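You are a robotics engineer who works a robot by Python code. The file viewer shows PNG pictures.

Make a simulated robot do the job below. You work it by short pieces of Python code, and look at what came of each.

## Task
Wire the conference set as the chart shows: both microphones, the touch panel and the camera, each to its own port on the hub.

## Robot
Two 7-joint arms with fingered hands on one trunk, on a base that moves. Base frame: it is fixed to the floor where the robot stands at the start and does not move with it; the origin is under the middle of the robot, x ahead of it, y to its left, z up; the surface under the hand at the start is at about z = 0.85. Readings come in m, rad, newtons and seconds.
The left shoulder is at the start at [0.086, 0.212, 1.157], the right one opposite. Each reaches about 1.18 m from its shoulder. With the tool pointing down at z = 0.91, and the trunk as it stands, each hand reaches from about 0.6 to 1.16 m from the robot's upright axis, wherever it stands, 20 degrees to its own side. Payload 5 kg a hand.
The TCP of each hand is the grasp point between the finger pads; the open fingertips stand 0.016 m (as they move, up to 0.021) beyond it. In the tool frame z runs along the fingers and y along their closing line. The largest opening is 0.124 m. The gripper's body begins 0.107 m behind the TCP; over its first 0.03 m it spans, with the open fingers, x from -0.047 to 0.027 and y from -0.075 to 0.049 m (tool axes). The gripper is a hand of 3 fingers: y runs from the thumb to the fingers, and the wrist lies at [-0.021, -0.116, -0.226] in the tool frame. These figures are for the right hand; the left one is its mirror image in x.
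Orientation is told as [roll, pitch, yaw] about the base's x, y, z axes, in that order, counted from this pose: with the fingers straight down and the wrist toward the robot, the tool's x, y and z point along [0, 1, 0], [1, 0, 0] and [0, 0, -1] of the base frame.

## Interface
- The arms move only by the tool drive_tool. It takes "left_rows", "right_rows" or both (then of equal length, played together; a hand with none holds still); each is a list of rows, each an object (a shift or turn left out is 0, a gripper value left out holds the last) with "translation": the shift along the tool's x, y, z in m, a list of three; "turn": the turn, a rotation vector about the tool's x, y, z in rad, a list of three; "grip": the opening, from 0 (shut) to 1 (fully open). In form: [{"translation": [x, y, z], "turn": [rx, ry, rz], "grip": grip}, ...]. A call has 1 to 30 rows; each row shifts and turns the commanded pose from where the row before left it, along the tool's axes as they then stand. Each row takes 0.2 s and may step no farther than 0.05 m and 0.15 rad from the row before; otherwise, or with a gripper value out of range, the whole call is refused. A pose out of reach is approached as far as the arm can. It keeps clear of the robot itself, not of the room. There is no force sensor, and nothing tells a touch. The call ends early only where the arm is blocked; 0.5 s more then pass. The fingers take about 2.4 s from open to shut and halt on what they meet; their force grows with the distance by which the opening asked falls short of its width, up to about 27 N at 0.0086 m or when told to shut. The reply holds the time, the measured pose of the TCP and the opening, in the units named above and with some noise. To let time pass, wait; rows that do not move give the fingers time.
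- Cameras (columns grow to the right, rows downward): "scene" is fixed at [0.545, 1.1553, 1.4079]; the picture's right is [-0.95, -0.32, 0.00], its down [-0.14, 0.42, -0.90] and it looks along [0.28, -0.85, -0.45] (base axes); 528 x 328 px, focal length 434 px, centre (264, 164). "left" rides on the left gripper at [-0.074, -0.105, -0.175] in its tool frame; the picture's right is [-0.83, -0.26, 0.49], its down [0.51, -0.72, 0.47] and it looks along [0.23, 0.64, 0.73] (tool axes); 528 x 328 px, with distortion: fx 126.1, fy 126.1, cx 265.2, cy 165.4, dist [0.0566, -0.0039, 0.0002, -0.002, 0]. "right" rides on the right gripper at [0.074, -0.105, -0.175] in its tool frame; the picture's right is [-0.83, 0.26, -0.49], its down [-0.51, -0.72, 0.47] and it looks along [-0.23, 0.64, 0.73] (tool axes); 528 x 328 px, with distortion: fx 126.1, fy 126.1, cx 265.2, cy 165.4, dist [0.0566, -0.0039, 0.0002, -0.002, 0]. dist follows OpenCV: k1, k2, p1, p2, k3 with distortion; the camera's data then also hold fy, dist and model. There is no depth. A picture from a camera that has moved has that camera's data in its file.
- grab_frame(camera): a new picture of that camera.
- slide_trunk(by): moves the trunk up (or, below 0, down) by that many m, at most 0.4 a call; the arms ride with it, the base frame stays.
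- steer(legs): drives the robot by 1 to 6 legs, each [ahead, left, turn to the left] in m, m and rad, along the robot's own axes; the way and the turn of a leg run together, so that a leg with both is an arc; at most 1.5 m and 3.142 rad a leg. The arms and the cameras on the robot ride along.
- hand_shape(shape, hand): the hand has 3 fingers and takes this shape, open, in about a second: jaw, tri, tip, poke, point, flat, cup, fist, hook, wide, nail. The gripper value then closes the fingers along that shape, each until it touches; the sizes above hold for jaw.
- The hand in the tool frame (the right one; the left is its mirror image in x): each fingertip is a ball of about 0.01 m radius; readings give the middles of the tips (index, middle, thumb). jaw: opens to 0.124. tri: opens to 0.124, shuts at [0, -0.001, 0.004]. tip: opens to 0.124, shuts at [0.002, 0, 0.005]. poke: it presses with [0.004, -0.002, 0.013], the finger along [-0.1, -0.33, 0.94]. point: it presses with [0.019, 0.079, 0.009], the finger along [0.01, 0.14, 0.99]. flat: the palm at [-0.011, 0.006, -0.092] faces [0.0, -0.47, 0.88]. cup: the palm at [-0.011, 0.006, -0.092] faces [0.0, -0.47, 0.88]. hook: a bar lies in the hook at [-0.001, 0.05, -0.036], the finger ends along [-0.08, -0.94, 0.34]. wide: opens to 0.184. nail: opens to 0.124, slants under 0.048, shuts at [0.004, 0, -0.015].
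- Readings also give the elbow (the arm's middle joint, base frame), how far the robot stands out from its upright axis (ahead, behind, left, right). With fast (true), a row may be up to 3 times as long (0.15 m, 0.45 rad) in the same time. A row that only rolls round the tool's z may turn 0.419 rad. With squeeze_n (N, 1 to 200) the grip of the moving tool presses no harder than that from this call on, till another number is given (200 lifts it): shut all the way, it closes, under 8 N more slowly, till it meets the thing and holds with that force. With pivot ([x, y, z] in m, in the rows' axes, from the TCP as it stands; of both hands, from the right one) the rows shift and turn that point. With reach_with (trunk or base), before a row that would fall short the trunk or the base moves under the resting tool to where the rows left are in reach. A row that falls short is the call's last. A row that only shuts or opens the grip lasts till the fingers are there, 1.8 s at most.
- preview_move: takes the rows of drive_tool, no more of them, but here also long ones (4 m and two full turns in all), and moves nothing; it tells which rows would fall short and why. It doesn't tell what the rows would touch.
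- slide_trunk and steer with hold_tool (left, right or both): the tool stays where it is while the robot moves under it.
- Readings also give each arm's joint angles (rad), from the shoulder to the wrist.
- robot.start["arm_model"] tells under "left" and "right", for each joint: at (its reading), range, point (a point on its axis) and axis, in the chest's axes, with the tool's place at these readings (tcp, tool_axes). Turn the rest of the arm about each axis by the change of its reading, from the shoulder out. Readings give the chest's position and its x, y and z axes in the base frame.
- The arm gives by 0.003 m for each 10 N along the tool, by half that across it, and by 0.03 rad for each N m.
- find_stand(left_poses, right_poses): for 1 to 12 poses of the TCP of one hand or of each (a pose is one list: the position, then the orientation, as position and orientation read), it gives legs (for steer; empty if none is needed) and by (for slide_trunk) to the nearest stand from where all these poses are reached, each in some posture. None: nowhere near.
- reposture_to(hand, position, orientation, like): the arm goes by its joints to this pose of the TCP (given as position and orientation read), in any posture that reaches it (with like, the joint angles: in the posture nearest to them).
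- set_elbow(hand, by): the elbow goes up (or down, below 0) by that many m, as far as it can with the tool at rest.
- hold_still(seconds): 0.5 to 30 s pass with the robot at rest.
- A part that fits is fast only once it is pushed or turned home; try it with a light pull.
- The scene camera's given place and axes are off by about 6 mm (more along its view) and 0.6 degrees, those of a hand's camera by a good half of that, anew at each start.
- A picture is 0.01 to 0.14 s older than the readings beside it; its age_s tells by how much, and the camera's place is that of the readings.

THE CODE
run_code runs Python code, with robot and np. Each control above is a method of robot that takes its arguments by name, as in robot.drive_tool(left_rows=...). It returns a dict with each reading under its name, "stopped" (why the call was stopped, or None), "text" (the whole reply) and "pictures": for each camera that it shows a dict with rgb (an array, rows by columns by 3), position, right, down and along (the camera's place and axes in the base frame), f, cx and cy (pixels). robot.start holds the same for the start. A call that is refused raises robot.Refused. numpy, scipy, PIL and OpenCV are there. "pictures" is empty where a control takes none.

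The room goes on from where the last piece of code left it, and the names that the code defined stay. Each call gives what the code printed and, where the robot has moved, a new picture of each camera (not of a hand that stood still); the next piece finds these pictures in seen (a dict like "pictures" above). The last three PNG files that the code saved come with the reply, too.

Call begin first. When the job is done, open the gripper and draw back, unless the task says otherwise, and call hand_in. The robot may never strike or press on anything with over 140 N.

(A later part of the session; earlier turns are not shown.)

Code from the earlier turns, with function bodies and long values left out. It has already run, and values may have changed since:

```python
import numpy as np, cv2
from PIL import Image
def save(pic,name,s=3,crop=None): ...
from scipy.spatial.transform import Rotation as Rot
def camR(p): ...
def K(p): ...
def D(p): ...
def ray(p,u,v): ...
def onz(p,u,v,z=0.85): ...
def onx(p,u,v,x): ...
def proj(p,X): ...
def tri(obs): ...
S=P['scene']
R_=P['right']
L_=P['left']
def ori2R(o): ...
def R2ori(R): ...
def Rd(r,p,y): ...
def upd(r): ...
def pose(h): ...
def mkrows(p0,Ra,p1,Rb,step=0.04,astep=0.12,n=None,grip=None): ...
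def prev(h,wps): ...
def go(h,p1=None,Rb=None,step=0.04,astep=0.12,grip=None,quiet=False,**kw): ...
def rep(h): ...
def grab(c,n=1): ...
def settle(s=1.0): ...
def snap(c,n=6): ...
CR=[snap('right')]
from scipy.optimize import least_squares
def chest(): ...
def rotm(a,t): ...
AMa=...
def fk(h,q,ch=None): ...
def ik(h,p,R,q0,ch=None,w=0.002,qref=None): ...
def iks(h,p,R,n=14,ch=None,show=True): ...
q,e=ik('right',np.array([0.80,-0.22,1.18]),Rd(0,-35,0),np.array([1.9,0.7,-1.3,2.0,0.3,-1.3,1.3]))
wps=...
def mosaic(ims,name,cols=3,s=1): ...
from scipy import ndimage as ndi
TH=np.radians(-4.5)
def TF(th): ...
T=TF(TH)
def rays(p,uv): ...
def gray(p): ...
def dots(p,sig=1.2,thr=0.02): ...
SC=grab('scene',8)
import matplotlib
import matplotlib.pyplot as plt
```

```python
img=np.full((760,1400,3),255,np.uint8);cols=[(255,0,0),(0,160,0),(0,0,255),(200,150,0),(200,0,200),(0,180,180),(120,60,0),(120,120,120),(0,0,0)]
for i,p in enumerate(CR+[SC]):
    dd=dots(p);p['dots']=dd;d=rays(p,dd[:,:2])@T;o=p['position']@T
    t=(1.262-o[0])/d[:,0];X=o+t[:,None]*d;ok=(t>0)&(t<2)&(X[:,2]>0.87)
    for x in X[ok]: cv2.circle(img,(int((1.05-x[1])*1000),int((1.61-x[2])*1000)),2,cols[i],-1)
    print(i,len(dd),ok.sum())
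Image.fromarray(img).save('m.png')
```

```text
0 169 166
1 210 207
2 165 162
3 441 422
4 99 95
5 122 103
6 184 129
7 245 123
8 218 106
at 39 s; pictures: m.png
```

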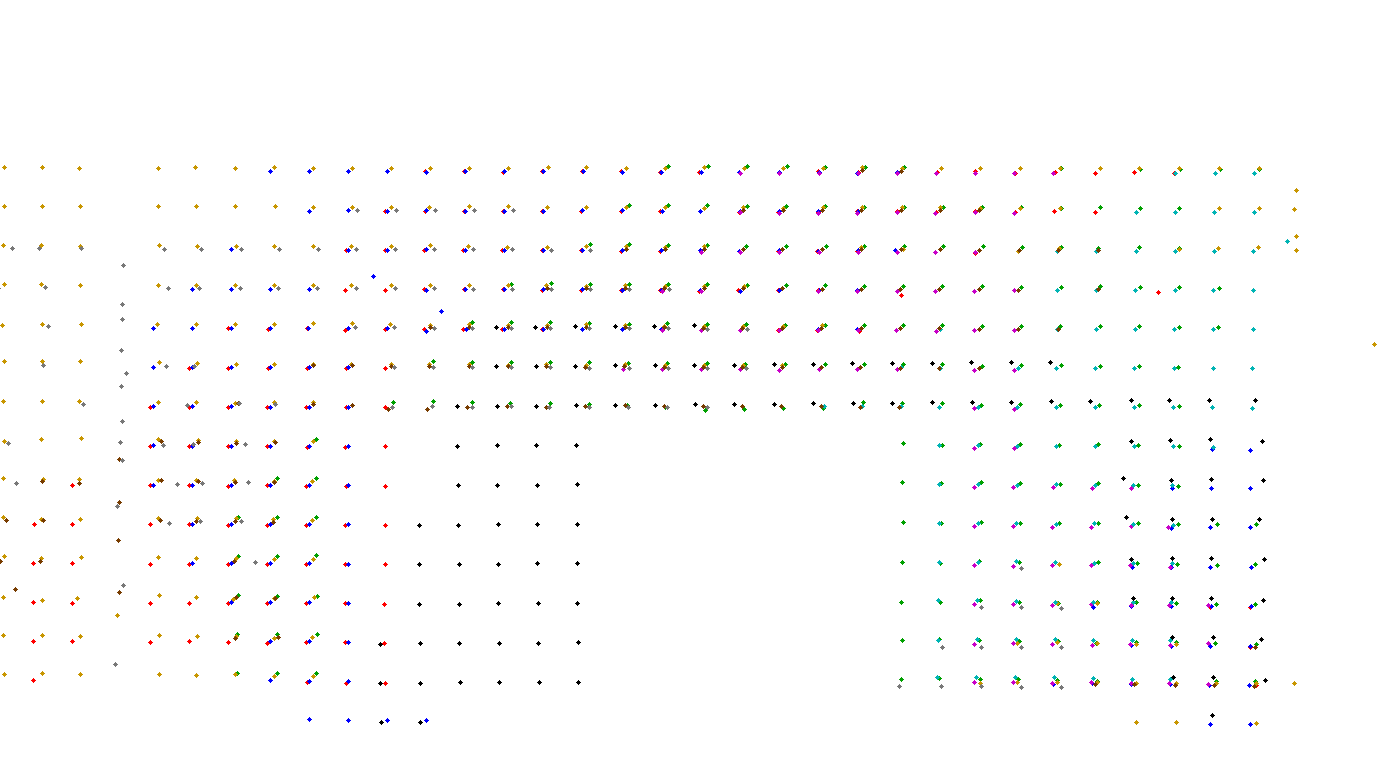

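```python
def corr(p,x):
    q=dict(p);R=camR(p);u,_,vt=np.linalg.svd(R);R=u@vt
    q['position']=p['position']+R@x[:3];Rn=R@Rot.from_rotvec(x[3:6]).as_matrix()
    q['right'],q['down'],q['along']=Rn.T
    if len(x)>6: q['f']=p['f']*(1+x[6]);q['fy']=q['f'];q['cx']=p['cx']+x[7];q['cy']=p['cy']+x[8]
    return q
def gridX(w,ij): 
    a,th,b0,z0,s=w;return np.c_[np.full(len(ij),a),b0-s*ij[:,0],z0-s*ij[:,1]]@TF(th).T
def assoc(p,w,tol=0.012):
    dd=p['dots'];Tt=TF(w[1]);d=rays(p,dd[:,:2])@Tt;o=p['position']@Tt
    t=(w[0]-o[0])/d[:,0];X=o+t[:,None]*d
    f=np.c_[(w[2]-X[:,1])/w[4],(w[3]-X[:,2])/w[4]];ij=np.round(f)
    ok=(t>0)&(t<2)&(np.linalg.norm(f-ij,axis=1)*w[4]<tol)&(ij[:,0]>=0)&(ij[:,0]<=28)&(ij[:,1]>=0)&(ij[:,1]<=14)
    return ij[ok],dd[ok,:2]
W=np.array([1.262,TH,0.897,1.438,0.0393])
AS=[assoc(p,W) for p in CR]
def res(x,views,AS): return np.concatenate([(proj(corr(p,x[5:]),gridX(x[:5],ij))-uv).ravel() for p,(ij,uv) in zip(views,AS)])
for n in (6,9):
    s=least_squares(res,np.r_[W,np.zeros(n)],args=(CR,AS),loss='soft_l1',f_scale=0.2,x_scale='jac')
    print(s.x[:5],np.degrees(s.x[1]),s.x[5:8]*1000,np.degrees(s.x[8:11]),s.x[11:],'med',np.median(abs(s.fun)))
    for p,(ij,uv) in zip(CR,AS):
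        pc=corr(p,s.x[5:]);X=gridX(s.x[:5],ij)
        s2=least_squares(lambda x:(proj(corr(pc,x),X)-uv).ravel(),np.zeros(6),loss='soft_l1',f_scale=0.2,x_scale='jac')
        print('  ',len(ij),np.median(abs(proj(pc,X)-uv)).round(2),np.median(abs(s2.fun)).round(2),(camR(pc)@s2.x[:3]*1000).round(1),np.degrees(camR(pc)@s2.x[3:]).round(2))
```

```text
[ 1.2727 -0.0835  0.9145  1.4403  0.0401] -4.784448531984454 [4.1577 4.373  1.1983] [-0.1983 -0.0894 -0.2755] [] med 0.13995838248877845
   147 0.14 0.05 [ 0.2  0.3 -0.5] [ 0.02 -0.06 -0.06]
   206 0.14 0.08 [-0.7 -0.3  0. ] [-0.14 -0.07 -0.  ]
   159 0.06 0.06 [ 0.   0.1 -0.5] [ 0.03 -0.02  0.  ]
   187 0.13 0.07 [ 0.5 -0.2 -0.4] [0.04 0.03 0.07]
   95 0.14 0.05 [-0.2 -0.5 -0.5] [0.05 0.02 0.07]
   101 0.34 0.05 [-0.2  1.2  2.6] [-0.1   0.16 -0.04]
   112 0.16 0.07 [ 0.1 -0.6 -0.4] [ 0.04 -0.05  0.01]
   81 0.24 0.05 [-1.9  1.4 -3.9] [ 0.02 -0.36 -0.14]
[ 1.2727 -0.0832  0.9146  1.4402  0.0401] -4.767070903726878 [3.0623 3.3034 1.4228] [-0.1858 -0.1065 -0.2729] [-0.0006 -0.2146 -0.3114] med 0.13830191390491464
   147 0.13 0.05 [ 0.2  0.4 -0.2] [ 0.   -0.04 -0.07]
   206 0.14 0.07 [-0.2 -0.   0.6] [-0.15 -0.03 -0.  ]
   159 0.06 0.06 [-0.1  0.2 -0.5] [ 0.02 -0.02 -0.01]
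   187 0.15 0.07 [ 0.3  0.  -0.4] [0.05 0.04 0.06]
   95 0.12 0.05 [ 0.1 -0.1 -0.8] [ 0.06 -0.04  0.03]
   101 0.34 0.04 [-1.   0.   1.2] [-0.12  0.    0.1 ]
   112 0.18 0.06 [-0.2 -1.1 -0.6] [ 0.03 -0.06  0.03]
   81 0.24 0.04 [-1.   0.3 -2.2] [ 0.02 -0.18 -0.02]
at 39 s; pictures: none, as the robot has not moved
```

```python
W=s.x[:5].copy();XR=s.x[5:].copy();TH=W[1];T=TF(TH)
CO={'right':np.array([0.0746,-0.1056,-0.175]),'left':np.array([-0.0746,-0.1056,-0.175])}
def RX(d): return Rot.from_euler('x',d,degrees=True).as_matrix()
def RY(d): return Rot.from_euler('y',d,degrees=True).as_matrix()
def RZ(d): return Rot.from_euler('z',d,degrees=True).as_matrix()
def lookpose(h,C,roll=70,down=0,yaw=0):
    # hand axis level toward the wall, rolled so the camera hangs under it; C in table frame
    sg=-1 if h=='right' else 1
    R=T@RZ(yaw)@RY(down)@RX(sg*roll)@Rd(0,-53,0)
    return T@np.array(C,float)-R@CO[h],R
print('hub front', np.array([0.9637,0.1318,0.86])@T, np.array([0.991,0.4089,0.854])@T)
for b in (0.0,0.25,0.4):
    p,R=lookpose('right',[0.83,b,0.96],60,0,0);print(p);iks('right',p,R,10)
prev('right',[([0.9,0.05,1.12],Rd(0,-30,20)),lookpose('right',[0.78,0.25,1.02],30),lookpose('right',[0.83,0.25,0.96],60),lookpose('right',[0.83,0.4,0.96],60)])
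```

```text
hub front [0.9494 0.2114 0.86  ] [0.9536 0.4898 0.854 ]
[ 1.0251 -0.1412  1.0141]
  mg 0.94 [ 2.01  0.57 -1.59  1.55 -0.16 -1.07  0.63] elb [ 0.51 -0.44  1.1 ] wr [ 0.78 -0.09  1.05]
  mg 0.93 [ 1.75  0.53 -1.21  1.55 -0.25 -1.02  0.36] elb [ 0.49 -0.43  1.01] wr [ 0.78 -0.09  1.05]
  mg 0.72 [ 1.43  0.32 -0.67  1.55 -0.37 -0.9  -0.1 ] elb [ 0.45 -0.34  0.88] wr [ 0.78 -0.09  1.05]
  mg 0.41 [ 1.27  0.01 -0.26  1.55 -0.41 -0.75 -0.56] elb [ 0.42 -0.21  0.81] wr [ 0.78 -0.09  1.05]
[1.0459 0.108  1.0141]
  mg 0.33 [ 1.59 -0.07 -0.84  1.17 -0.62 -0.98  0.1 ] elb [ 0.5  -0.15  0.93] wr [0.8  0.16 1.05]
  mg 0.28 [ 1.54 -0.12 -0.74  1.17 -0.68 -0.94  0.03] elb [ 0.49 -0.13  0.91] wr [0.8  0.16 1.05]
  mg 0.21 [ 2.43 -0.1  -2.36  1.17  0.37 -1.11  1.16] elb [ 0.55 -0.14  1.27] wr [0.8  0.16 1.05]
  mg 0.09 [ 1.42 -0.31 -0.4   1.17 -0.89 -0.77 -0.2 ] elb [ 0.45 -0.05  0.88] wr [0.8  0.16 1.05]
[1.0584 0.2575 1.0141]
  mg 0.08 [ 1.88 -0.32 -1.25  0.64 -0.45 -1.    0.48] elb [ 0.52 -0.03  1.05] wr [0.81 0.3  1.05]
  mg 0.02 [ 2.19 -0.35 -2.1   0.64 -2.84  1.02 -2.29] elb [ 0.53 -0.02  1.16] wr [0.81 0.3  1.05]
  mg 0.02 [ 1.77 -0.38 -0.9   0.64 -0.75 -0.93  0.35] elb [ 0.5  -0.01  1.02] wr [0.81 0.3  1.05]
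  mg 0.02 [ 2.23 -0.38 -2.24  0.64  0.43 -1.01  0.91] elb [ 0.52 -0.01  1.17] wr [0.81 0.3  1.05]
every row is in reach
right fingertips at the last pose, as now bent (base frame): [[1.109, 0.304, 1.032], [1.11, 0.292, 1.054], [1.013, 0.209, 0.984]]
at 39 s; pictures: scene
```

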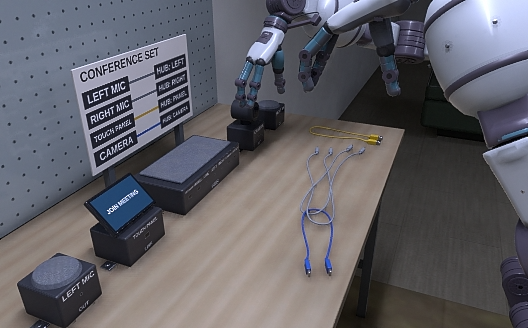

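```python
def grip(h,g,**kw):
    r=upd(robot.drive_tool(**{h+'_rows':[{'grip':float(g)}]},**kw));return r
go('right',[0.9,0.05,1.12],Rd(0,-30,20),grip=0.1)
go('right',*lookpose('right',[0.78,0.25,1.02],30));settle(1.5);CR.append(snap('right'))
go('right',*lookpose('right',[0.82,0.27,0.97],60),step=0.025);settle(1.5);CR.append(snap('right'))
save(CR[-1],'r.png')
```

```text
right [0.9003 0.0484 1.1199] [  0.3 -29.7  19.7] w 0.0175 elb [ 0.5217 -0.4096  1.093 ] q [1.958, 0.492, -1.11, 1.73, 0.618, -1.136, 0.857]
right [0.9945 0.093  1.0369] [-44.3 -43.7  29.3] w 0.0116 elb [ 0.5507 -0.2801  1.0632] q [1.93, 0.22, -1.429, 1.436, -0.197, -1.276, 0.974]
right [1.0371 0.128  1.0258] [-71.2 -23.6  44. ] w 0.0116 elb [ 0.5643 -0.201   1.102 ] q [2.028, 0.051, -1.602, 1.152, -0.122, -1.197, 0.607]
at 47 s; pictures: scene, right, r.png
```

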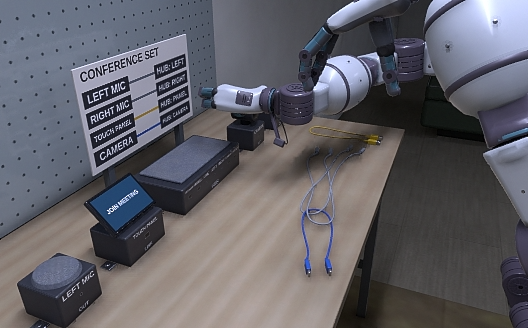

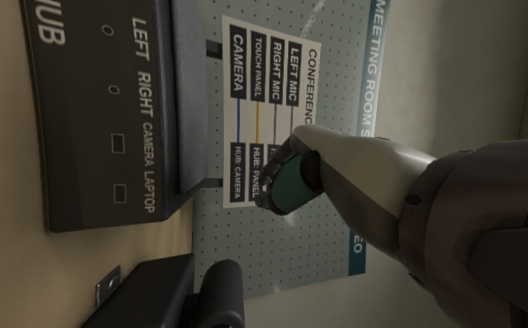

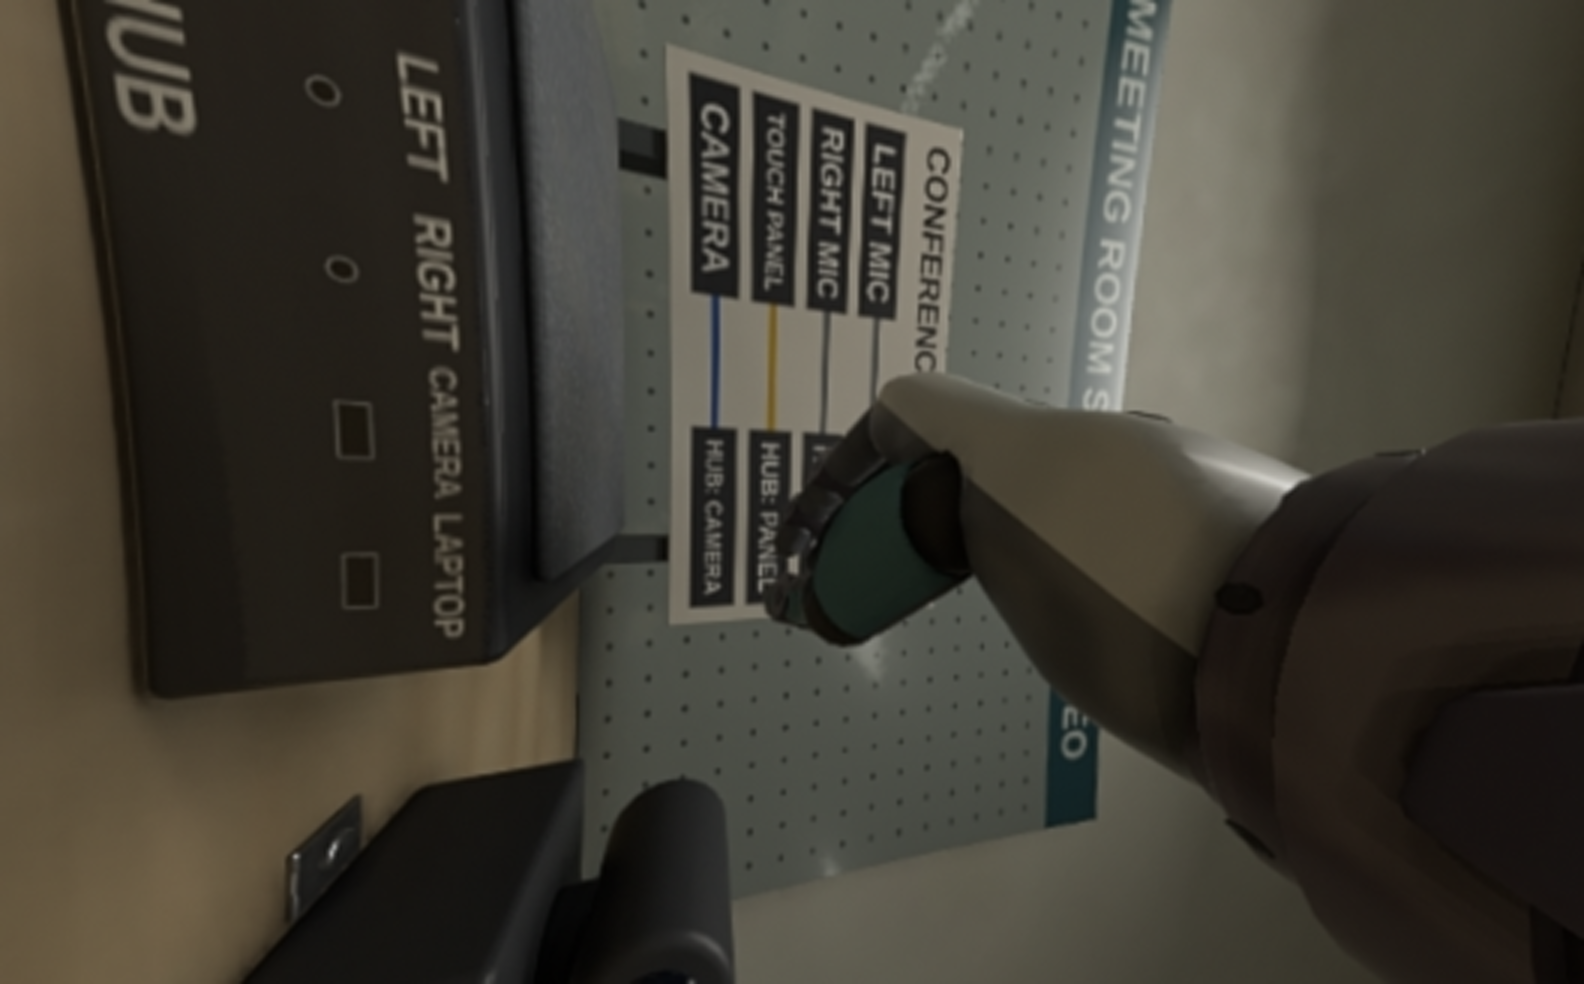

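```python
print('cam top',tri([(S,735/3,298/3),(L_,1075/3,214/3),(R_,580/3,275/3)]))
n0=len(CR)
for C,ro in [([0.82,0.34,0.97],65),([0.82,0.41,0.97],65),([0.80,0.36,0.99],80),([0.80,0.20,0.98],75),([0.81,0.09,0.98],75),([0.81,0.0,0.98],75),([0.81,-0.09,0.98],75),([0.81,-0.17,0.96],75)]:
    p,R=lookpose('right',C,ro)
    go('right',p,R,step=0.03);settle(1.5);CR.append(snap('right'))
mosaic(CR[n0:],'m.png')
```

```text
cam top (array([ 0.9976, -0.007 ,  1.0085]), [array([-1.1, -1.6]), array([0.2, 0.7]), array([-0.5,  0.9])])
right [1.0446 0.2052 1.0282] [-74.3 -19.6  45.3] w 0.0116 elb [ 0.5546 -0.1087  1.1083] q [2.032, -0.141, -1.613, 0.913, -0.103, -1.147, 0.527]
right [1.0497 0.2702 1.0294] [-74.4 -20.   45.6] w 0.0116 elb [ 0.5242 -0.018   1.1083] q [2.033, -0.339, -1.621, 0.621, -0.103, -1.047, 0.545]
right [1.0278 0.2413 1.0616] [-84.3  -7.7  47.8] w 0.0116 elb [ 0.5436 -0.0685  1.1271] q [2.082, -0.225, -1.649, 0.855, -0.04, -1.168, 0.264]
right [1.0128 0.0769 1.048 ] [-80.4 -11.7  47.2] w 0.0116 elb [ 0.5629 -0.258   1.1169] q [2.051, 0.171, -1.616, 1.333, -0.087, -1.251, 0.344]
right [ 1.0133 -0.0339  1.0441] [-80.9 -12.3  47.4] w 0.0116 elb [ 0.5401 -0.3578  1.1148] q [2.056, 0.384, -1.618, 1.494, -0.106, -1.197, 0.358]
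right [ 1.0089 -0.1223  1.0478] [-80.9 -12.1  47.3] w 0.0116 elb [ 0.5107 -0.429   1.123 ] q [2.056, 0.546, -1.621, 1.588, -0.119, -1.133, 0.367]
right [ 0.9949 -0.2096  1.0452] [-80.6 -11.6  47.2] w 0.0116 elb [ 0.4724 -0.4957  1.1242] q [2.063, 0.707, -1.63, 1.674, -0.122, -1.059, 0.374]
right [ 0.994  -0.293   1.0298] [-81.1 -11.9  47.2] w 0.0116 elb [ 0.4351 -0.5398  1.1215] q [2.04, 0.833, -1.639, 1.677, -0.182, -0.942, 0.428]
at 70 s; pictures: scene, right, m.png
```

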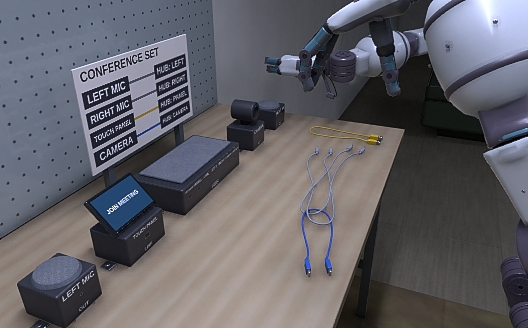

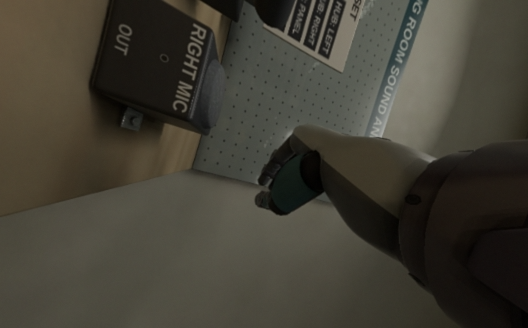

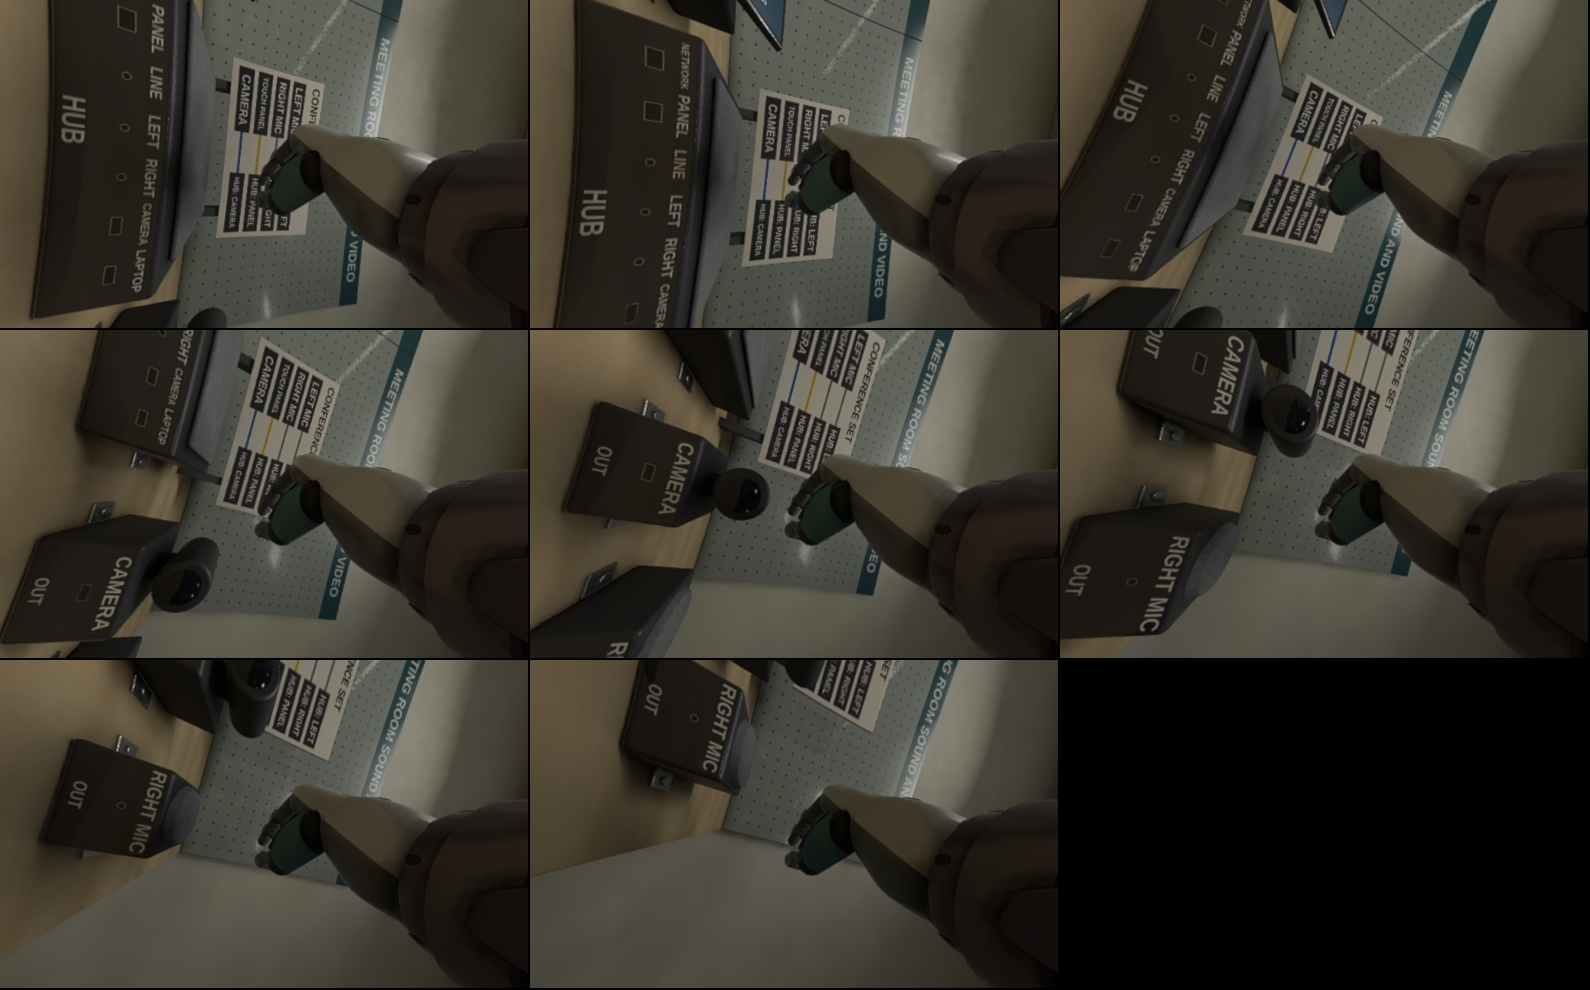

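```python
go('right',*lookpose('right',[0.70,-0.15,1.04],70,15));settle(1.5);CR.append(snap('right'))
for n,(u,v) in dict(blue1=(925,805),blue2=(987,803),y1=(1125,413),y2=(1122,428),g1=(951,452),g2=(992,455),g3=(1048,445),g4=(1085,455)).items():
    print(n,onz(S,u/3,v/3,0.868)@T)
wps=[lookpose('right',[0.68,0.0,0.97],70,25),lookpose('right',[0.60,-0.02,0.97],70,25),lookpose('right',[0.54,-0.12,0.97],70,25)]
print(wps[0][0]);prev('right',wps)
```

```text
right [ 0.8945 -0.2707  1.0497] [-66.2  -6.2  44.2] w 0.0116 elb [ 0.4009 -0.5724  1.1643] q [2.169, 0.93, -1.63, 1.941, 0.274, -1.1, 0.258]
blue1 [0.625  0.5722 0.868 ]
blue2 [0.5898 0.555  0.868 ]
y1 [ 0.6261 -0.1117  0.868 ]
y2 [ 0.6216 -0.0706  0.868 ]
g1 [0.7663 0.0562 0.868 ]
g2 [0.7271 0.0471 0.868 ]
g3 [0.6819 0.0016 0.868 ]
g4 [0.6428 0.0108 0.868 ]
[ 0.884  -0.1191  0.9411]
every row is in reach
right fingertips at the last pose, as now bent (base frame): [[0.745, -0.219, 0.929], [0.754, -0.227, 0.949], [0.724, -0.244, 0.937]]
at 73 s; pictures: scene, right
```

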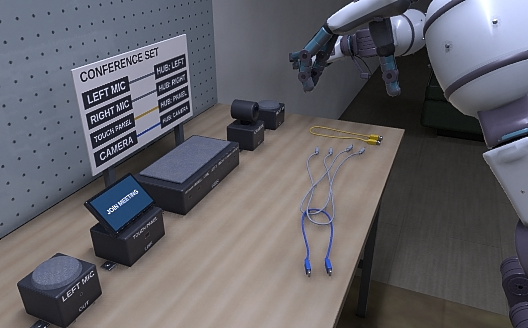

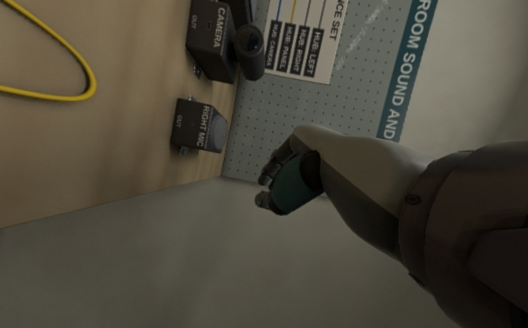

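```python
n0=len(CR)
for C,ro,dn in [([0.66,0.03,1.02],70,35),([0.66,0.02,0.97],70,25),([0.58,-0.01,0.97],70,25),([0.52,-0.09,0.96],70,22),([0.56,-0.09,1.02],70,40)]:
    go('right',*lookpose('right',C,ro,dn),step=0.03,quiet=True);settle(1.5);CR.append(snap('right'))
rep('right')
mosaic(CR[n0:],'m.png')
```

```text
right [ 0.7415 -0.1963  0.9384] [-47.   10.1  44.9] w 0.0116 elb [ 0.4145 -0.5621  1.1609] q [2.152, 0.89, -1.672, 2.169, 0.653, -1.36, 0.278]
at 87 s; pictures: scene, right, m.png
```

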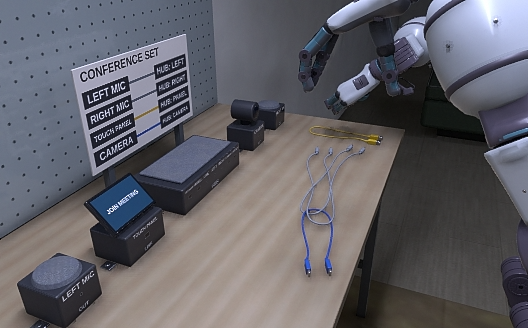

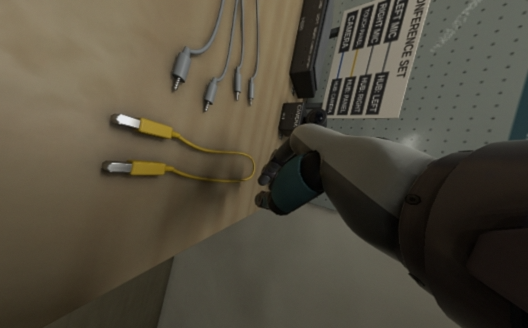

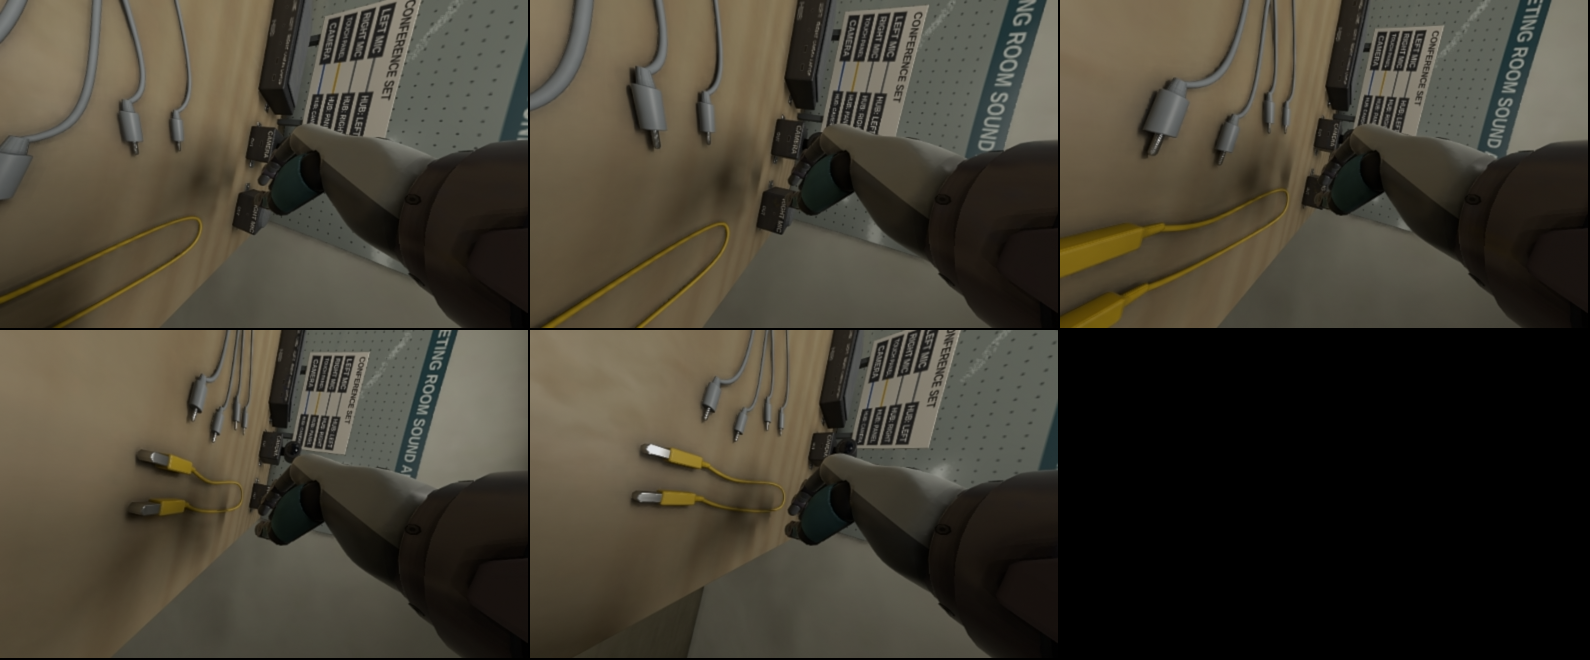

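```python
for p in CR:
    if 'dots' not in p: p['dots']=dots(p)
XR6=XR[:6].copy()
AS=[assoc(corr(p,XR),W,0.008) for p in CR]
print([len(a[0]) for a in AS])
CH0=(np.array([0.0693,0,1.1675]),chest()[1])
def jaxes(h,q,ch):
    m=AMa[h];cp,cR=ch;R=cR.copy();t=cp.copy();out=[]
    for i in range(7):
        out.append((R@m['pt'][i]+t,R@m['ax'][i]))
        Ri=rotm(m['ax'][i],q[i]-m['at'][i]); t=t+R@(m['pt'][i]-Ri@m['pt'][i]); R=R@Ri
    return out
for p in CR: p['J']=jaxes('right',p['right_q'],CH0)
def corrj(p,x,dq):
    q=dict(p);w=np.zeros(3);v=np.zeros(3)
    for (pt,ax),d in zip(p['J'],dq): w+=ax*d;v+=np.cross(ax,p['position']-pt)*d
    Rw=Rot.from_rotvec(w).as_matrix();q['position']=p['position']+v
    for k in ('right','down','along'): q[k]=Rw@p[k]
    return corr(q,x)
def report(cams,AS,Wx):
    for i,(pc,(ij,uv)) in enumerate(zip(cams,AS)):
        if len(ij)<15: continue
        X=gridX(Wx,ij)
        s2=least_squares(lambda x:np.r_[(proj(corr(pc,x),X)-uv).ravel(),x[:3]*200],np.zeros(6),loss='soft_l1',f_scale=0.2,x_scale='jac')
        print('  ',i,len(ij),np.median(abs(proj(pc,X)-uv)).round(2),np.median(abs(s2.fun)).round(2),(camR(pc)@s2.x[:3]*1000).round(1),np.degrees(camR(pc)@s2.x[3:]).round(2))
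def resj(x): return np.concatenate([(proj(corrj(p,x[5:14],x[14:]),gridX(x[:5],ij))-uv).ravel() for p,(ij,uv) in zip(CR,AS) if len(ij)>5]+[x[14:]*300])
s0=least_squares(res,np.r_[W,XR],args=([p for p,a in zip(CR,AS) if len(a[0])>5],[a for a in AS if len(a[0])>5]),loss='soft_l1',f_scale=0.2,x_scale='jac')
print(s0.x[:5],s0.x[5:8]*1000,np.degrees(s0.x[8:11]),s0.x[11:],'med',np.median(abs(s0.fun)))
s=least_squares(resj,np.r_[W,XR,np.zeros(7)],loss='soft_l1',f_scale=0.2,x_scale='jac')
print(s.x[:5],s.x[5:8]*1000,np.degrees(s.x[8:11]),s.x[11:14],np.degrees(s.x[14:]),'med',np.median(abs(s.fun)))
report([corrj(p,s.x[5:14],s.x[14:]) for p in CR],AS,s.x[:5])
```

```text
[147, 206, 159, 187, 95, 101, 112, 82, 98, 155, 204, 192, 199, 150, 120, 115, 117, 138, 115, 71, 74, 83, 74, 59]
[ 1.271  -0.0833  0.9122  1.4397  0.04  ] [3.0478 2.3192 2.3988] [-0.1794 -0.0912 -0.2482] [-0.0024 -0.1812 -0.4432] med 0.1312873806951984
[ 1.2716 -0.0854  0.9118  1.4393  0.04  ] [2.5474 2.5125 2.819 ] [-0.1877 -0.0588 -0.2188] [-0.0029 -0.2195 -0.3657] [ 0.0204  0.142  -0.0319  0.0069  0.0453  0.0156 -0.0011] med 0.12730424250432293
   0 147 0.07 0.05 [ 0.6 -0.7  0. ] [-0.05 -0.04  0.04]
   1 206 0.18 0.07 [ 0.9  0.1 -0. ] [-0.19 -0.07  0.06]
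   2 159 0.1 0.06 [ 0.  -0.8  0.2] [-0.    0.02  0.03]
   3 187 0.11 0.07 [ 0.8 -0.3 -0.5] [0.03 0.01 0.07]
   4 95 0.08 0.05 [-0.2 -0.9 -0.4] [ 0.04 -0.    0.11]
   5 101 0.32 0.04 [-1.5  0.1  1.2] [-0.12  0.    0.13]
   6 112 0.19 0.06 [-0.1 -1.4 -1. ] [-0.   -0.13  0.04]
   7 82 0.15 0.05 [ 0.  -0.6 -0.4] [-0.02 -0.03  0.1 ]
   8 98 0.1 0.07 [-0.6 -0.3  0.5] [-0.02  0.11  0.03]
   9 155 0.17 0.06 [-0.8  0.2 -0.2] [ 0.09 -0.01  0.04]
   10 204 0.17 0.06 [0.7 0.4 0.9] [ 0.02  0.04 -0.01]
   11 192 0.11 0.06 [-0.4  0.1 -0.4] [-0.    0.03 -0.01]
   12 199 0.13 0.06 [-0.7 -0.3  0.3] [ 0.04 -0.02  0.05]
   13 150 0.2 0.06 [0.3 0.5 0.5] [ 0.01  0.13 -0.05]
   14 120 0.1 0.07 [ 0.  -0.3  0.1] [-0.05  0.02  0.03]
   15 115 0.21 0.06 [-1.5 -0.7  0.1] [-0.07 -0.02 -0.03]
   16 117 0.08 0.06 [-0.7 -0.1 -0.2] [0.03 0.01 0.  ]
   17 138 0.12 0.06 [ 0.2 -0.4  0.6] [0.03 0.04 0.02]
   18 115 0.09 0.07 [0.5 0.1 0.1] [-0.   -0.01  0.03]
   19 71 0.06 0.04 [ 0.9  0.8 -0.2] [ 0.05 -0.04 -0.02]
   20 74 0.05 0.05 [-0.6 -0.2 -0.1] [-0.01  0.02 -0.01]
   21 83 0.13 0.06 [-0.  -0.1 -0.4] [-0.04 -0.04  0.03]
   22 74 0.17 0.06 [ 0.  -0.1  0. ] [-0.03 -0.08 -0.07]
   23 59 0.28 0.04 [ 0.1  0.1 -0.4] [-0.08  0.01  0.01]
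at 87 s; pictures: none, as the robot has not moved
```

```python
from scipy.sparse import lil_matrix
SP,SA,SU=0.0005,np.radians(0.07),0.12
def noisy(p,e):
    # e: world shift of TCP, world rotation about the TCP
    q=dict(p);h=p['cam'];Rw=Rot.from_rotvec(e[3:6]).as_matrix();c=p[h+'_p']
    q['position']=c+e[:3]+Rw@(p['position']-c)
    for k in ('right','down','along'): q[k]=Rw@p[k]
    q[h+'_p']=c+e[:3];q[h+'_R']=Rw@p[h+'_R']
    return q
def BA(views,AS,W0,X0,fixW=False):
    n=len(views)
    def f(x):
        out=[];Wx=W0 if fixW else x[:5]
        for i,(p,(ij,uv)) in enumerate(zip(views,AS)):
            e=x[14+6*i:20+6*i]
            r=(proj(corr(noisy(p,e),x[5:14]),gridX(Wx,ij))-uv).ravel()/SU
            r=np.sign(r)*np.sqrt(2*4*(np.sqrt(1+r*r/4)-1))
            out+=[r,e[:3]/SP,e[3:]/SA]
        out.append((x[:5]-W0)*1e-3)
        return np.concatenate(out)
    m=sum(2*len(a[0])+6 for a in AS)+5;Sp=lil_matrix((m,14+6*n),dtype=int);Sp[:,:14]=1;k=0
    for i,a in enumerate(AS): L=2*len(a[0])+6;Sp[k:k+L,14+6*i:20+6*i]=1;k+=L
    from scipy.optimize._numdiff import approx_derivative,group_columns
    g=group_columns(Sp);x=np.r_[W0,X0,np.zeros(6*n)]
    for it in range(8):
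        J=approx_derivative(f,x,method='2-point',abs_step=1e-7,sparsity=(Sp,g)).toarray();r=f(x);H=J.T@J
        x=x-np.linalg.solve(H,J.T@r)
    sd=np.sqrt(np.diag(np.linalg.inv(H)))
    print('W',x[:5],np.degrees(x[1]),'t',x[5:8]*1000,'r',np.degrees(x[8:11]),'intr',x[11:14],'\nsd',sd[:5]*1000,sd[5:8]*1000,np.degrees(sd[8:11]),sd[11:14],'rms',r.std())
    E=x[14:].reshape(-1,6);print('noise',E[:,:3].std(0)*1000,np.degrees(E[:,3:].std(0)))
    return x[:5],x[5:14],E
W,XR,E=BA(CR,AS,s0.x[:5],s0.x[5:14]);TH=W[1];T=TF(TH)
CRc=[corr(noisy(p,e),XR) for p,e in zip(CR,E)]
def sample(p,X):
    sh=X.shape[:-1];Xf=X.reshape(-1,3);uv=proj(p,Xf).astype(np.float32)
    c=(Xf-p['position'])@camR(p);bad=(c[:,2]<0.01)|(np.hypot(c[:,0],c[:,1])>2.6*c[:,2]);uv[bad]=-100
    uv=uv.reshape(*sh,2);src=p['rgbf'] if 'rgbf' in p else p['rgb'].astype(np.float32)
    return cv2.remap(src.astype(np.float32),uv[...,0],uv[...,1],cv2.INTER_CUBIC,borderValue=0)
def faceX(a,b0,b1,z0,z1,res):
    b=np.arange(b1,b0-1e-9,-res);z=np.arange(z1,z0-1e-9,-res);B,Z=np.meshgrid(b,z)
    return np.stack([np.full_like(B,a),B,Z],-1)@T.T
def topX(z,a0,a1,b0,b1,res):
    b=np.arange(b1,b0-1e-9,-res);a=np.arange(a1,a0-1e-9,-res);B,A=np.meshgrid(b,a)
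    return np.stack([A,B,np.full_like(B,z)],-1)@T.T
def u8(x,g=1): return np.clip(x*g,0,255).astype(np.uint8)
def hp(im,s=6):
    g=np.log(im.mean(2).clip(0)+8);return g-ndi.gaussian_filter(g,s)
def sweep(vs,mk,vals):
    out=[]
    for a in vals:
        X=mk(a);ims=[sample(p,X) for p in vs];ms=[ndi.binary_erosion(i.sum(2)>3,iterations=10) for i in ims];hs=[hp(i) for i in ims];c=[]
        for i in range(len(vs)):
            for j in range(i):
                m=ms[i]&ms[j]
                if m.sum()>300: c.append(np.corrcoef(hs[i][m],hs[j][m])[0,1])
        out.append(np.mean(c))
    out=np.array(out);k=np.argmax(out)
    if 0<k<len(vals)-1:
        d=(out[k-1]-out[k+1])/(2*(out[k-1]-2*out[k]+out[k+1]));return vals[k]+d*(vals[1]-vals[0]),out[k]
    return vals[k],out[k]
av=np.arange(0.940,0.965,0.001)
print('hub R',sweep([CRc[i] for i in (9,10,11,12,13)],lambda a:faceX(a,0.22,0.32,0.88,0.925,0.0005),av))
print('hub L',sweep([CRc[i] for i in (0,10,11,12)],lambda a:faceX(a,0.36,0.46,0.88,0.925,0.0005),av))
print('cam',sweep([CRc[i] for i in (13,14,15)],lambda a:faceX(a,0.04,0.11,0.87,0.925,0.0005),av))
print('rmic',sweep([CRc[i] for i in (15,16,17)],lambda a:faceX(a,-0.135,-0.07,0.87,0.925,0.0005),av))
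ims=[u8(sample(CRc[i],faceX(0.952,-0.2,0.52,0.84,0.95,0.0005)),2) for i in (9,10,11,14,16,17)]
mosaic(ims,'m.png',1)
```

```text
W [ 1.2707 -0.0832  0.9119  1.4395  0.04  ] -4.764255530487131 t [1.6526 2.8062 0.732 ] r [-0.1717 -0.0865 -0.2525] intr [ 0.0003 -0.5001 -0.3333] 
sd [0.3895 0.3683 0.687  0.2663 0.0239] [0.2374 0.2592 0.3564] [0.0222 0.0154 0.0146] [0.0003 0.0271 0.0276] rms 0.958293698265211
noise [0.568  0.461  0.4072] [0.0577 0.0397 0.0478]
hub R (np.float64(0.9507923869694451), np.float64(0.9223521917446474))
hub L (np.float64(0.9509538826891244), np.float64(0.823600106000662))
cam (np.float64(0.9506388787269676), np.float64(0.8994176576896122))
rmic (np.float64(0.9505425883437713), np.float64(0.8888291781849382))
at 87 s; pictures: m.png
```

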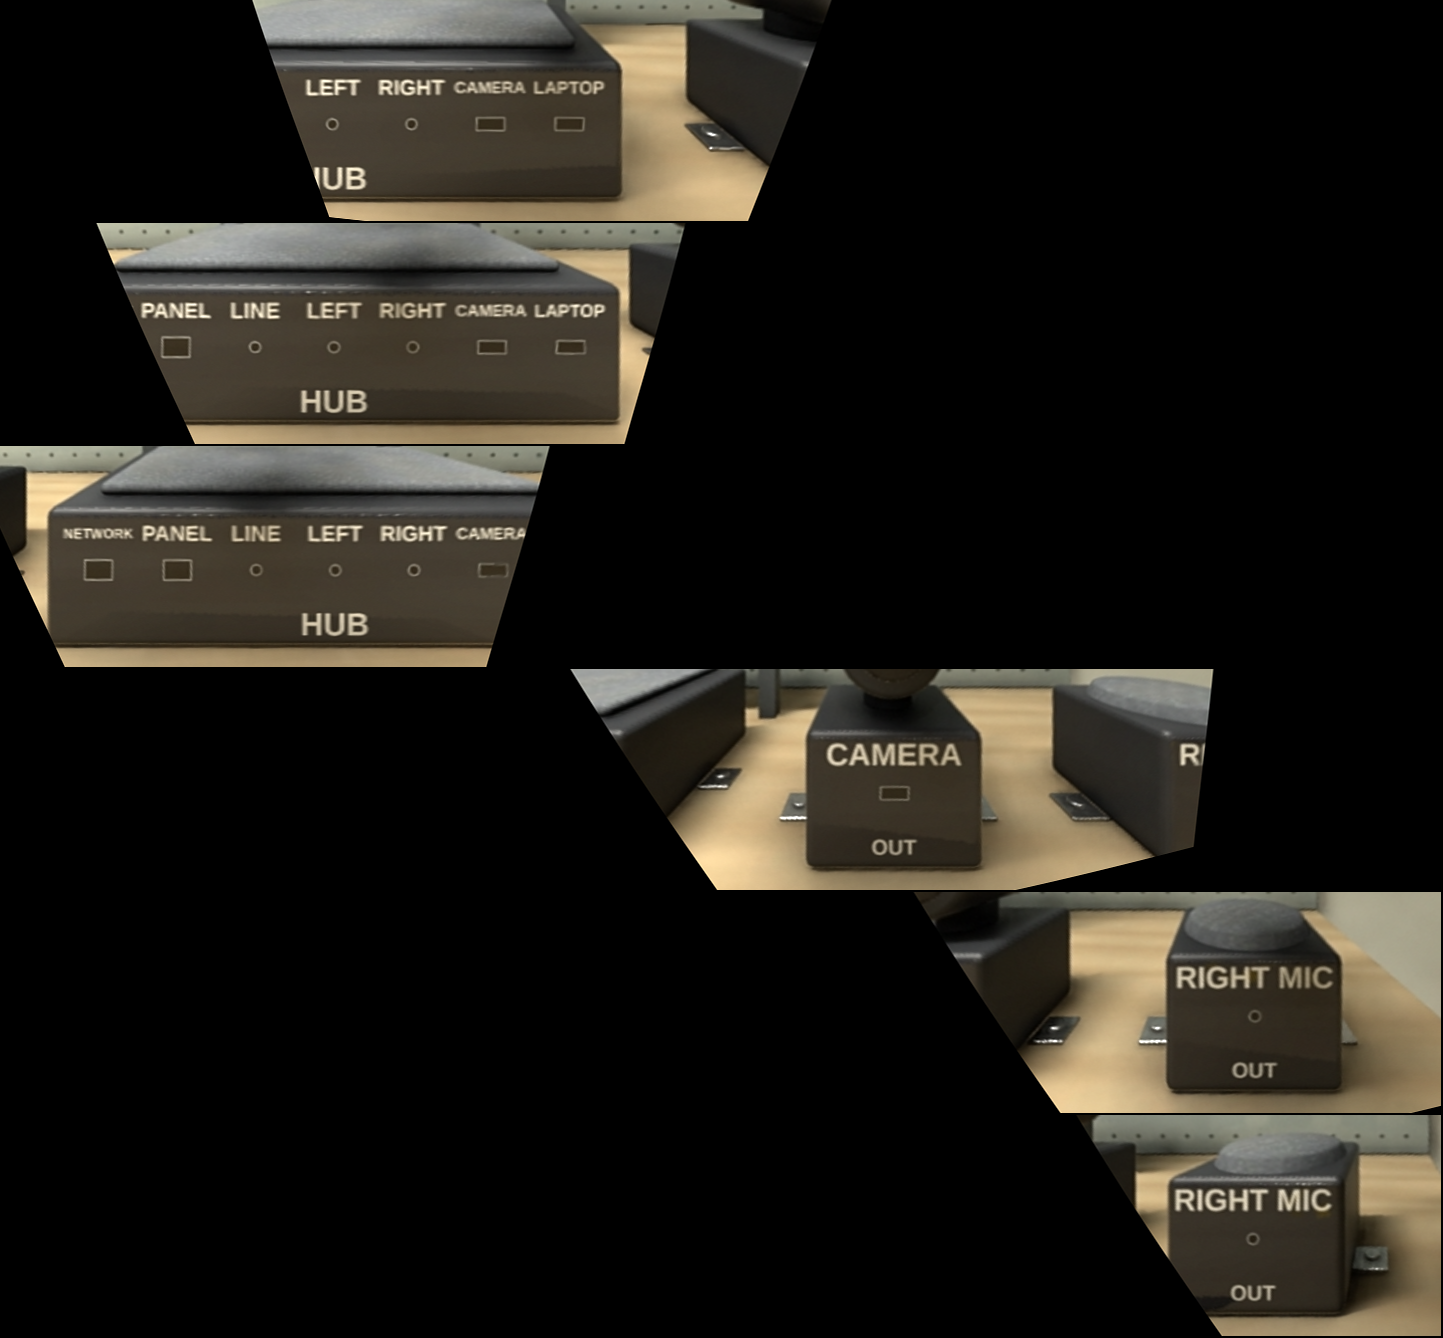

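```python
AF=0.9507
def portfit(p,b,z,kind):
    res=0.0001;h=0.012;X=faceX(AF,b-h,b+h,z-h,z+h,res);im=sample(p,X)
    if (im.sum(2)<3).any(): return None
    g=im.mean(2);g=ndi.gaussian_filter(g,2)-ndi.gaussian_filter(g,12)
    n=g.shape[0];yy,xx=(np.mgrid[:n,:n]-(n-1)/2)*res
    best=None
    if kind=='o': c=[(r,r) for r in np.arange(0.0020,0.0034,0.0001)]
    else: c=[(w,hh) for w in np.arange(0.0062,0.0076,0.0002) for hh in np.arange(0.0026,0.0054,0.0002)]
    for w,hh in c:
        d=np.hypot(xx,yy)-w if kind=='o' else np.maximum(abs(xx)-w,abs(yy)-hh)
        t=np.exp(-(d/0.0004)**2).astype(np.float32)[30:-30,30:-30]
        m=cv2.matchTemplate(g.astype(np.float32),t,cv2.TM_CCOEFF_NORMED);_,mx,_,loc=cv2.minMaxLoc(m)
        if best is None or mx>best[0]: best=(mx,b-(loc[0]-30)*res,z-(loc[1]-30)*res,2*w,2*hh)
    return best
PORT={}
for nm,b,kind in [('hPANEL',0.432,'r'),('hLEFT',0.3535,'o'),('hRIGHT',0.3143,'o'),('hCAM',0.275,'r'),('CAM',0.073,'r'),('RMIC',-0.107,'o')]:
    o=[portfit(CRc[i],b,0.8888,kind) for i in range(9,18)];o=np.array([x for x in o if x and x[0]>0.5])
    print(nm,len(o),o.mean(0),o.std(0)[1:3]*1000);PORT[nm]=np.array([AF,*o.mean(0)[1:3]])
print('table z',sweep([CRc[i] for i in (19,20,21,22,23)],lambda z:topX(z,0.66,0.8,-0.04,0.0,0.0005),np.arange(0.84,0.865,0.001)))
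ims=[u8(sample(CRc[i],topX(0.857,0.56,0.80,-0.16,0.10,0.0005)),1.5) for i in (19,20,21,22,23,1)]
mosaic(ims,'m.png',3)
```

```text
hPANEL 2 [0.8421 0.4312 0.889  0.0136 0.01  ] [0.1 0. ]
hLEFT 4 [0.7926 0.353  0.889  0.0052 0.0052] [0.15   0.0433]
hRIGHT 4 [0.7954 0.314  0.889  0.0052 0.0052] [0.0707 0.    ]
hCAM 4 [0.8441 0.275  0.889  0.0139 0.0064] [0.2693 0.0433]
CAM 3 [0.8194 0.073  0.8889 0.014  0.0063] [0.216  0.0816]
RMIC 3 [ 0.7817 -0.1071  0.8889  0.0053  0.0053] [0.2055 0.0471]
table z (np.float64(0.8550961575092936), np.float64(0.23950458360620788))
at 87 s; pictures: m.png
```

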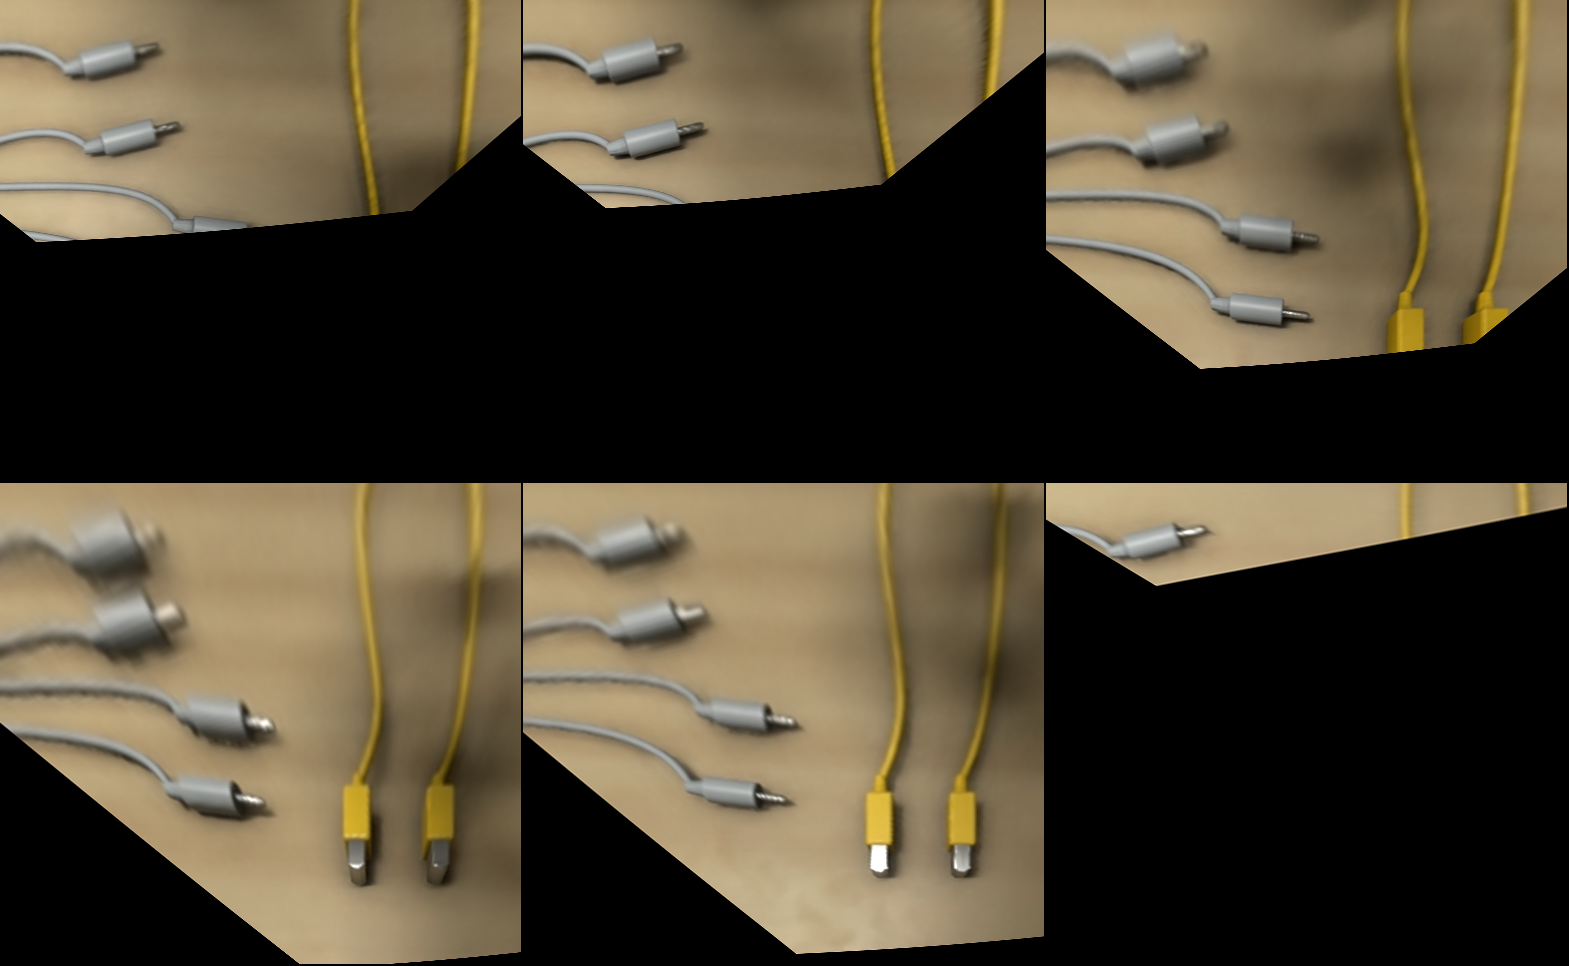

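```python
go('right',[0.72,-0.28,1.10],Rd(-20,-10,20))
print('panel top',tri([(S,390/3,520/3),(CR[0],143/3,201/3)]),tri([(S,467/3,607/3),(CR[0],368/3,330/3)]))
print(np.array([1.0207,0.7662,0.85])@T,np.array([1.0124,0.6822,0.85])@T,np.array([1.0076,0.6013,0.85])@T,np.array([0.9981,0.4835,0.85])@T)
wl=[([0.80,0.45,1.17],Rd(0,-35,0)),([0.92,0.45,1.15],Rd(-20,-45,-10)),lookpose('left',[0.76,0.45,1.02],45),lookpose('left',[0.78,0.55,1.0],70,0,0),lookpose('left',[0.78,0.62,1.0],70,0,10),lookpose('left',[0.76,0.72,1.0],70,0,15),lookpose('left',[0.76,0.78,0.99],70,0,20)]
print([w[0] for w in wl]);prev('left',wl)
```

```text
right [ 0.7197 -0.2811  1.0984] [-20.2 -10.   20.4] w 0.0116 elb [ 0.3133 -0.6334  1.1907] q [2.257, 1.147, -1.384, 2.166, 1.018, -1.333, 0.611]
panel top (array([1.0169, 0.5419, 1.0117]), [array([2.2, 5.6]), array([ 9.4, -2.5])]) (array([1.0252, 0.4749, 0.96  ]), [array([ -5.3, -16.7]), array([-23.2,   8. ])])
[0.9535 0.8483 0.85  ] [0.9522 0.7639 0.85  ] [0.9542 0.6829 0.85  ] [0.9545 0.5647 0.85  ]
[[0.8, 0.45, 1.17], [0.92, 0.45, 1.15], array([1.003 , 0.4358, 1.0579]), array([1.0294, 0.5115, 1.0629]), array([1.0271, 0.6167, 1.0629]), array([1.0092, 0.735 , 1.0629]), array([1.0064, 0.8113, 1.0529])]
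every row is in reach
left fingertips at the last pose, as now bent (base frame): [[1.065, 0.771, 1.062], [1.064, 0.78, 1.086], [0.952, 0.854, 1.032]]
at 89 s; pictures: scene, right
```

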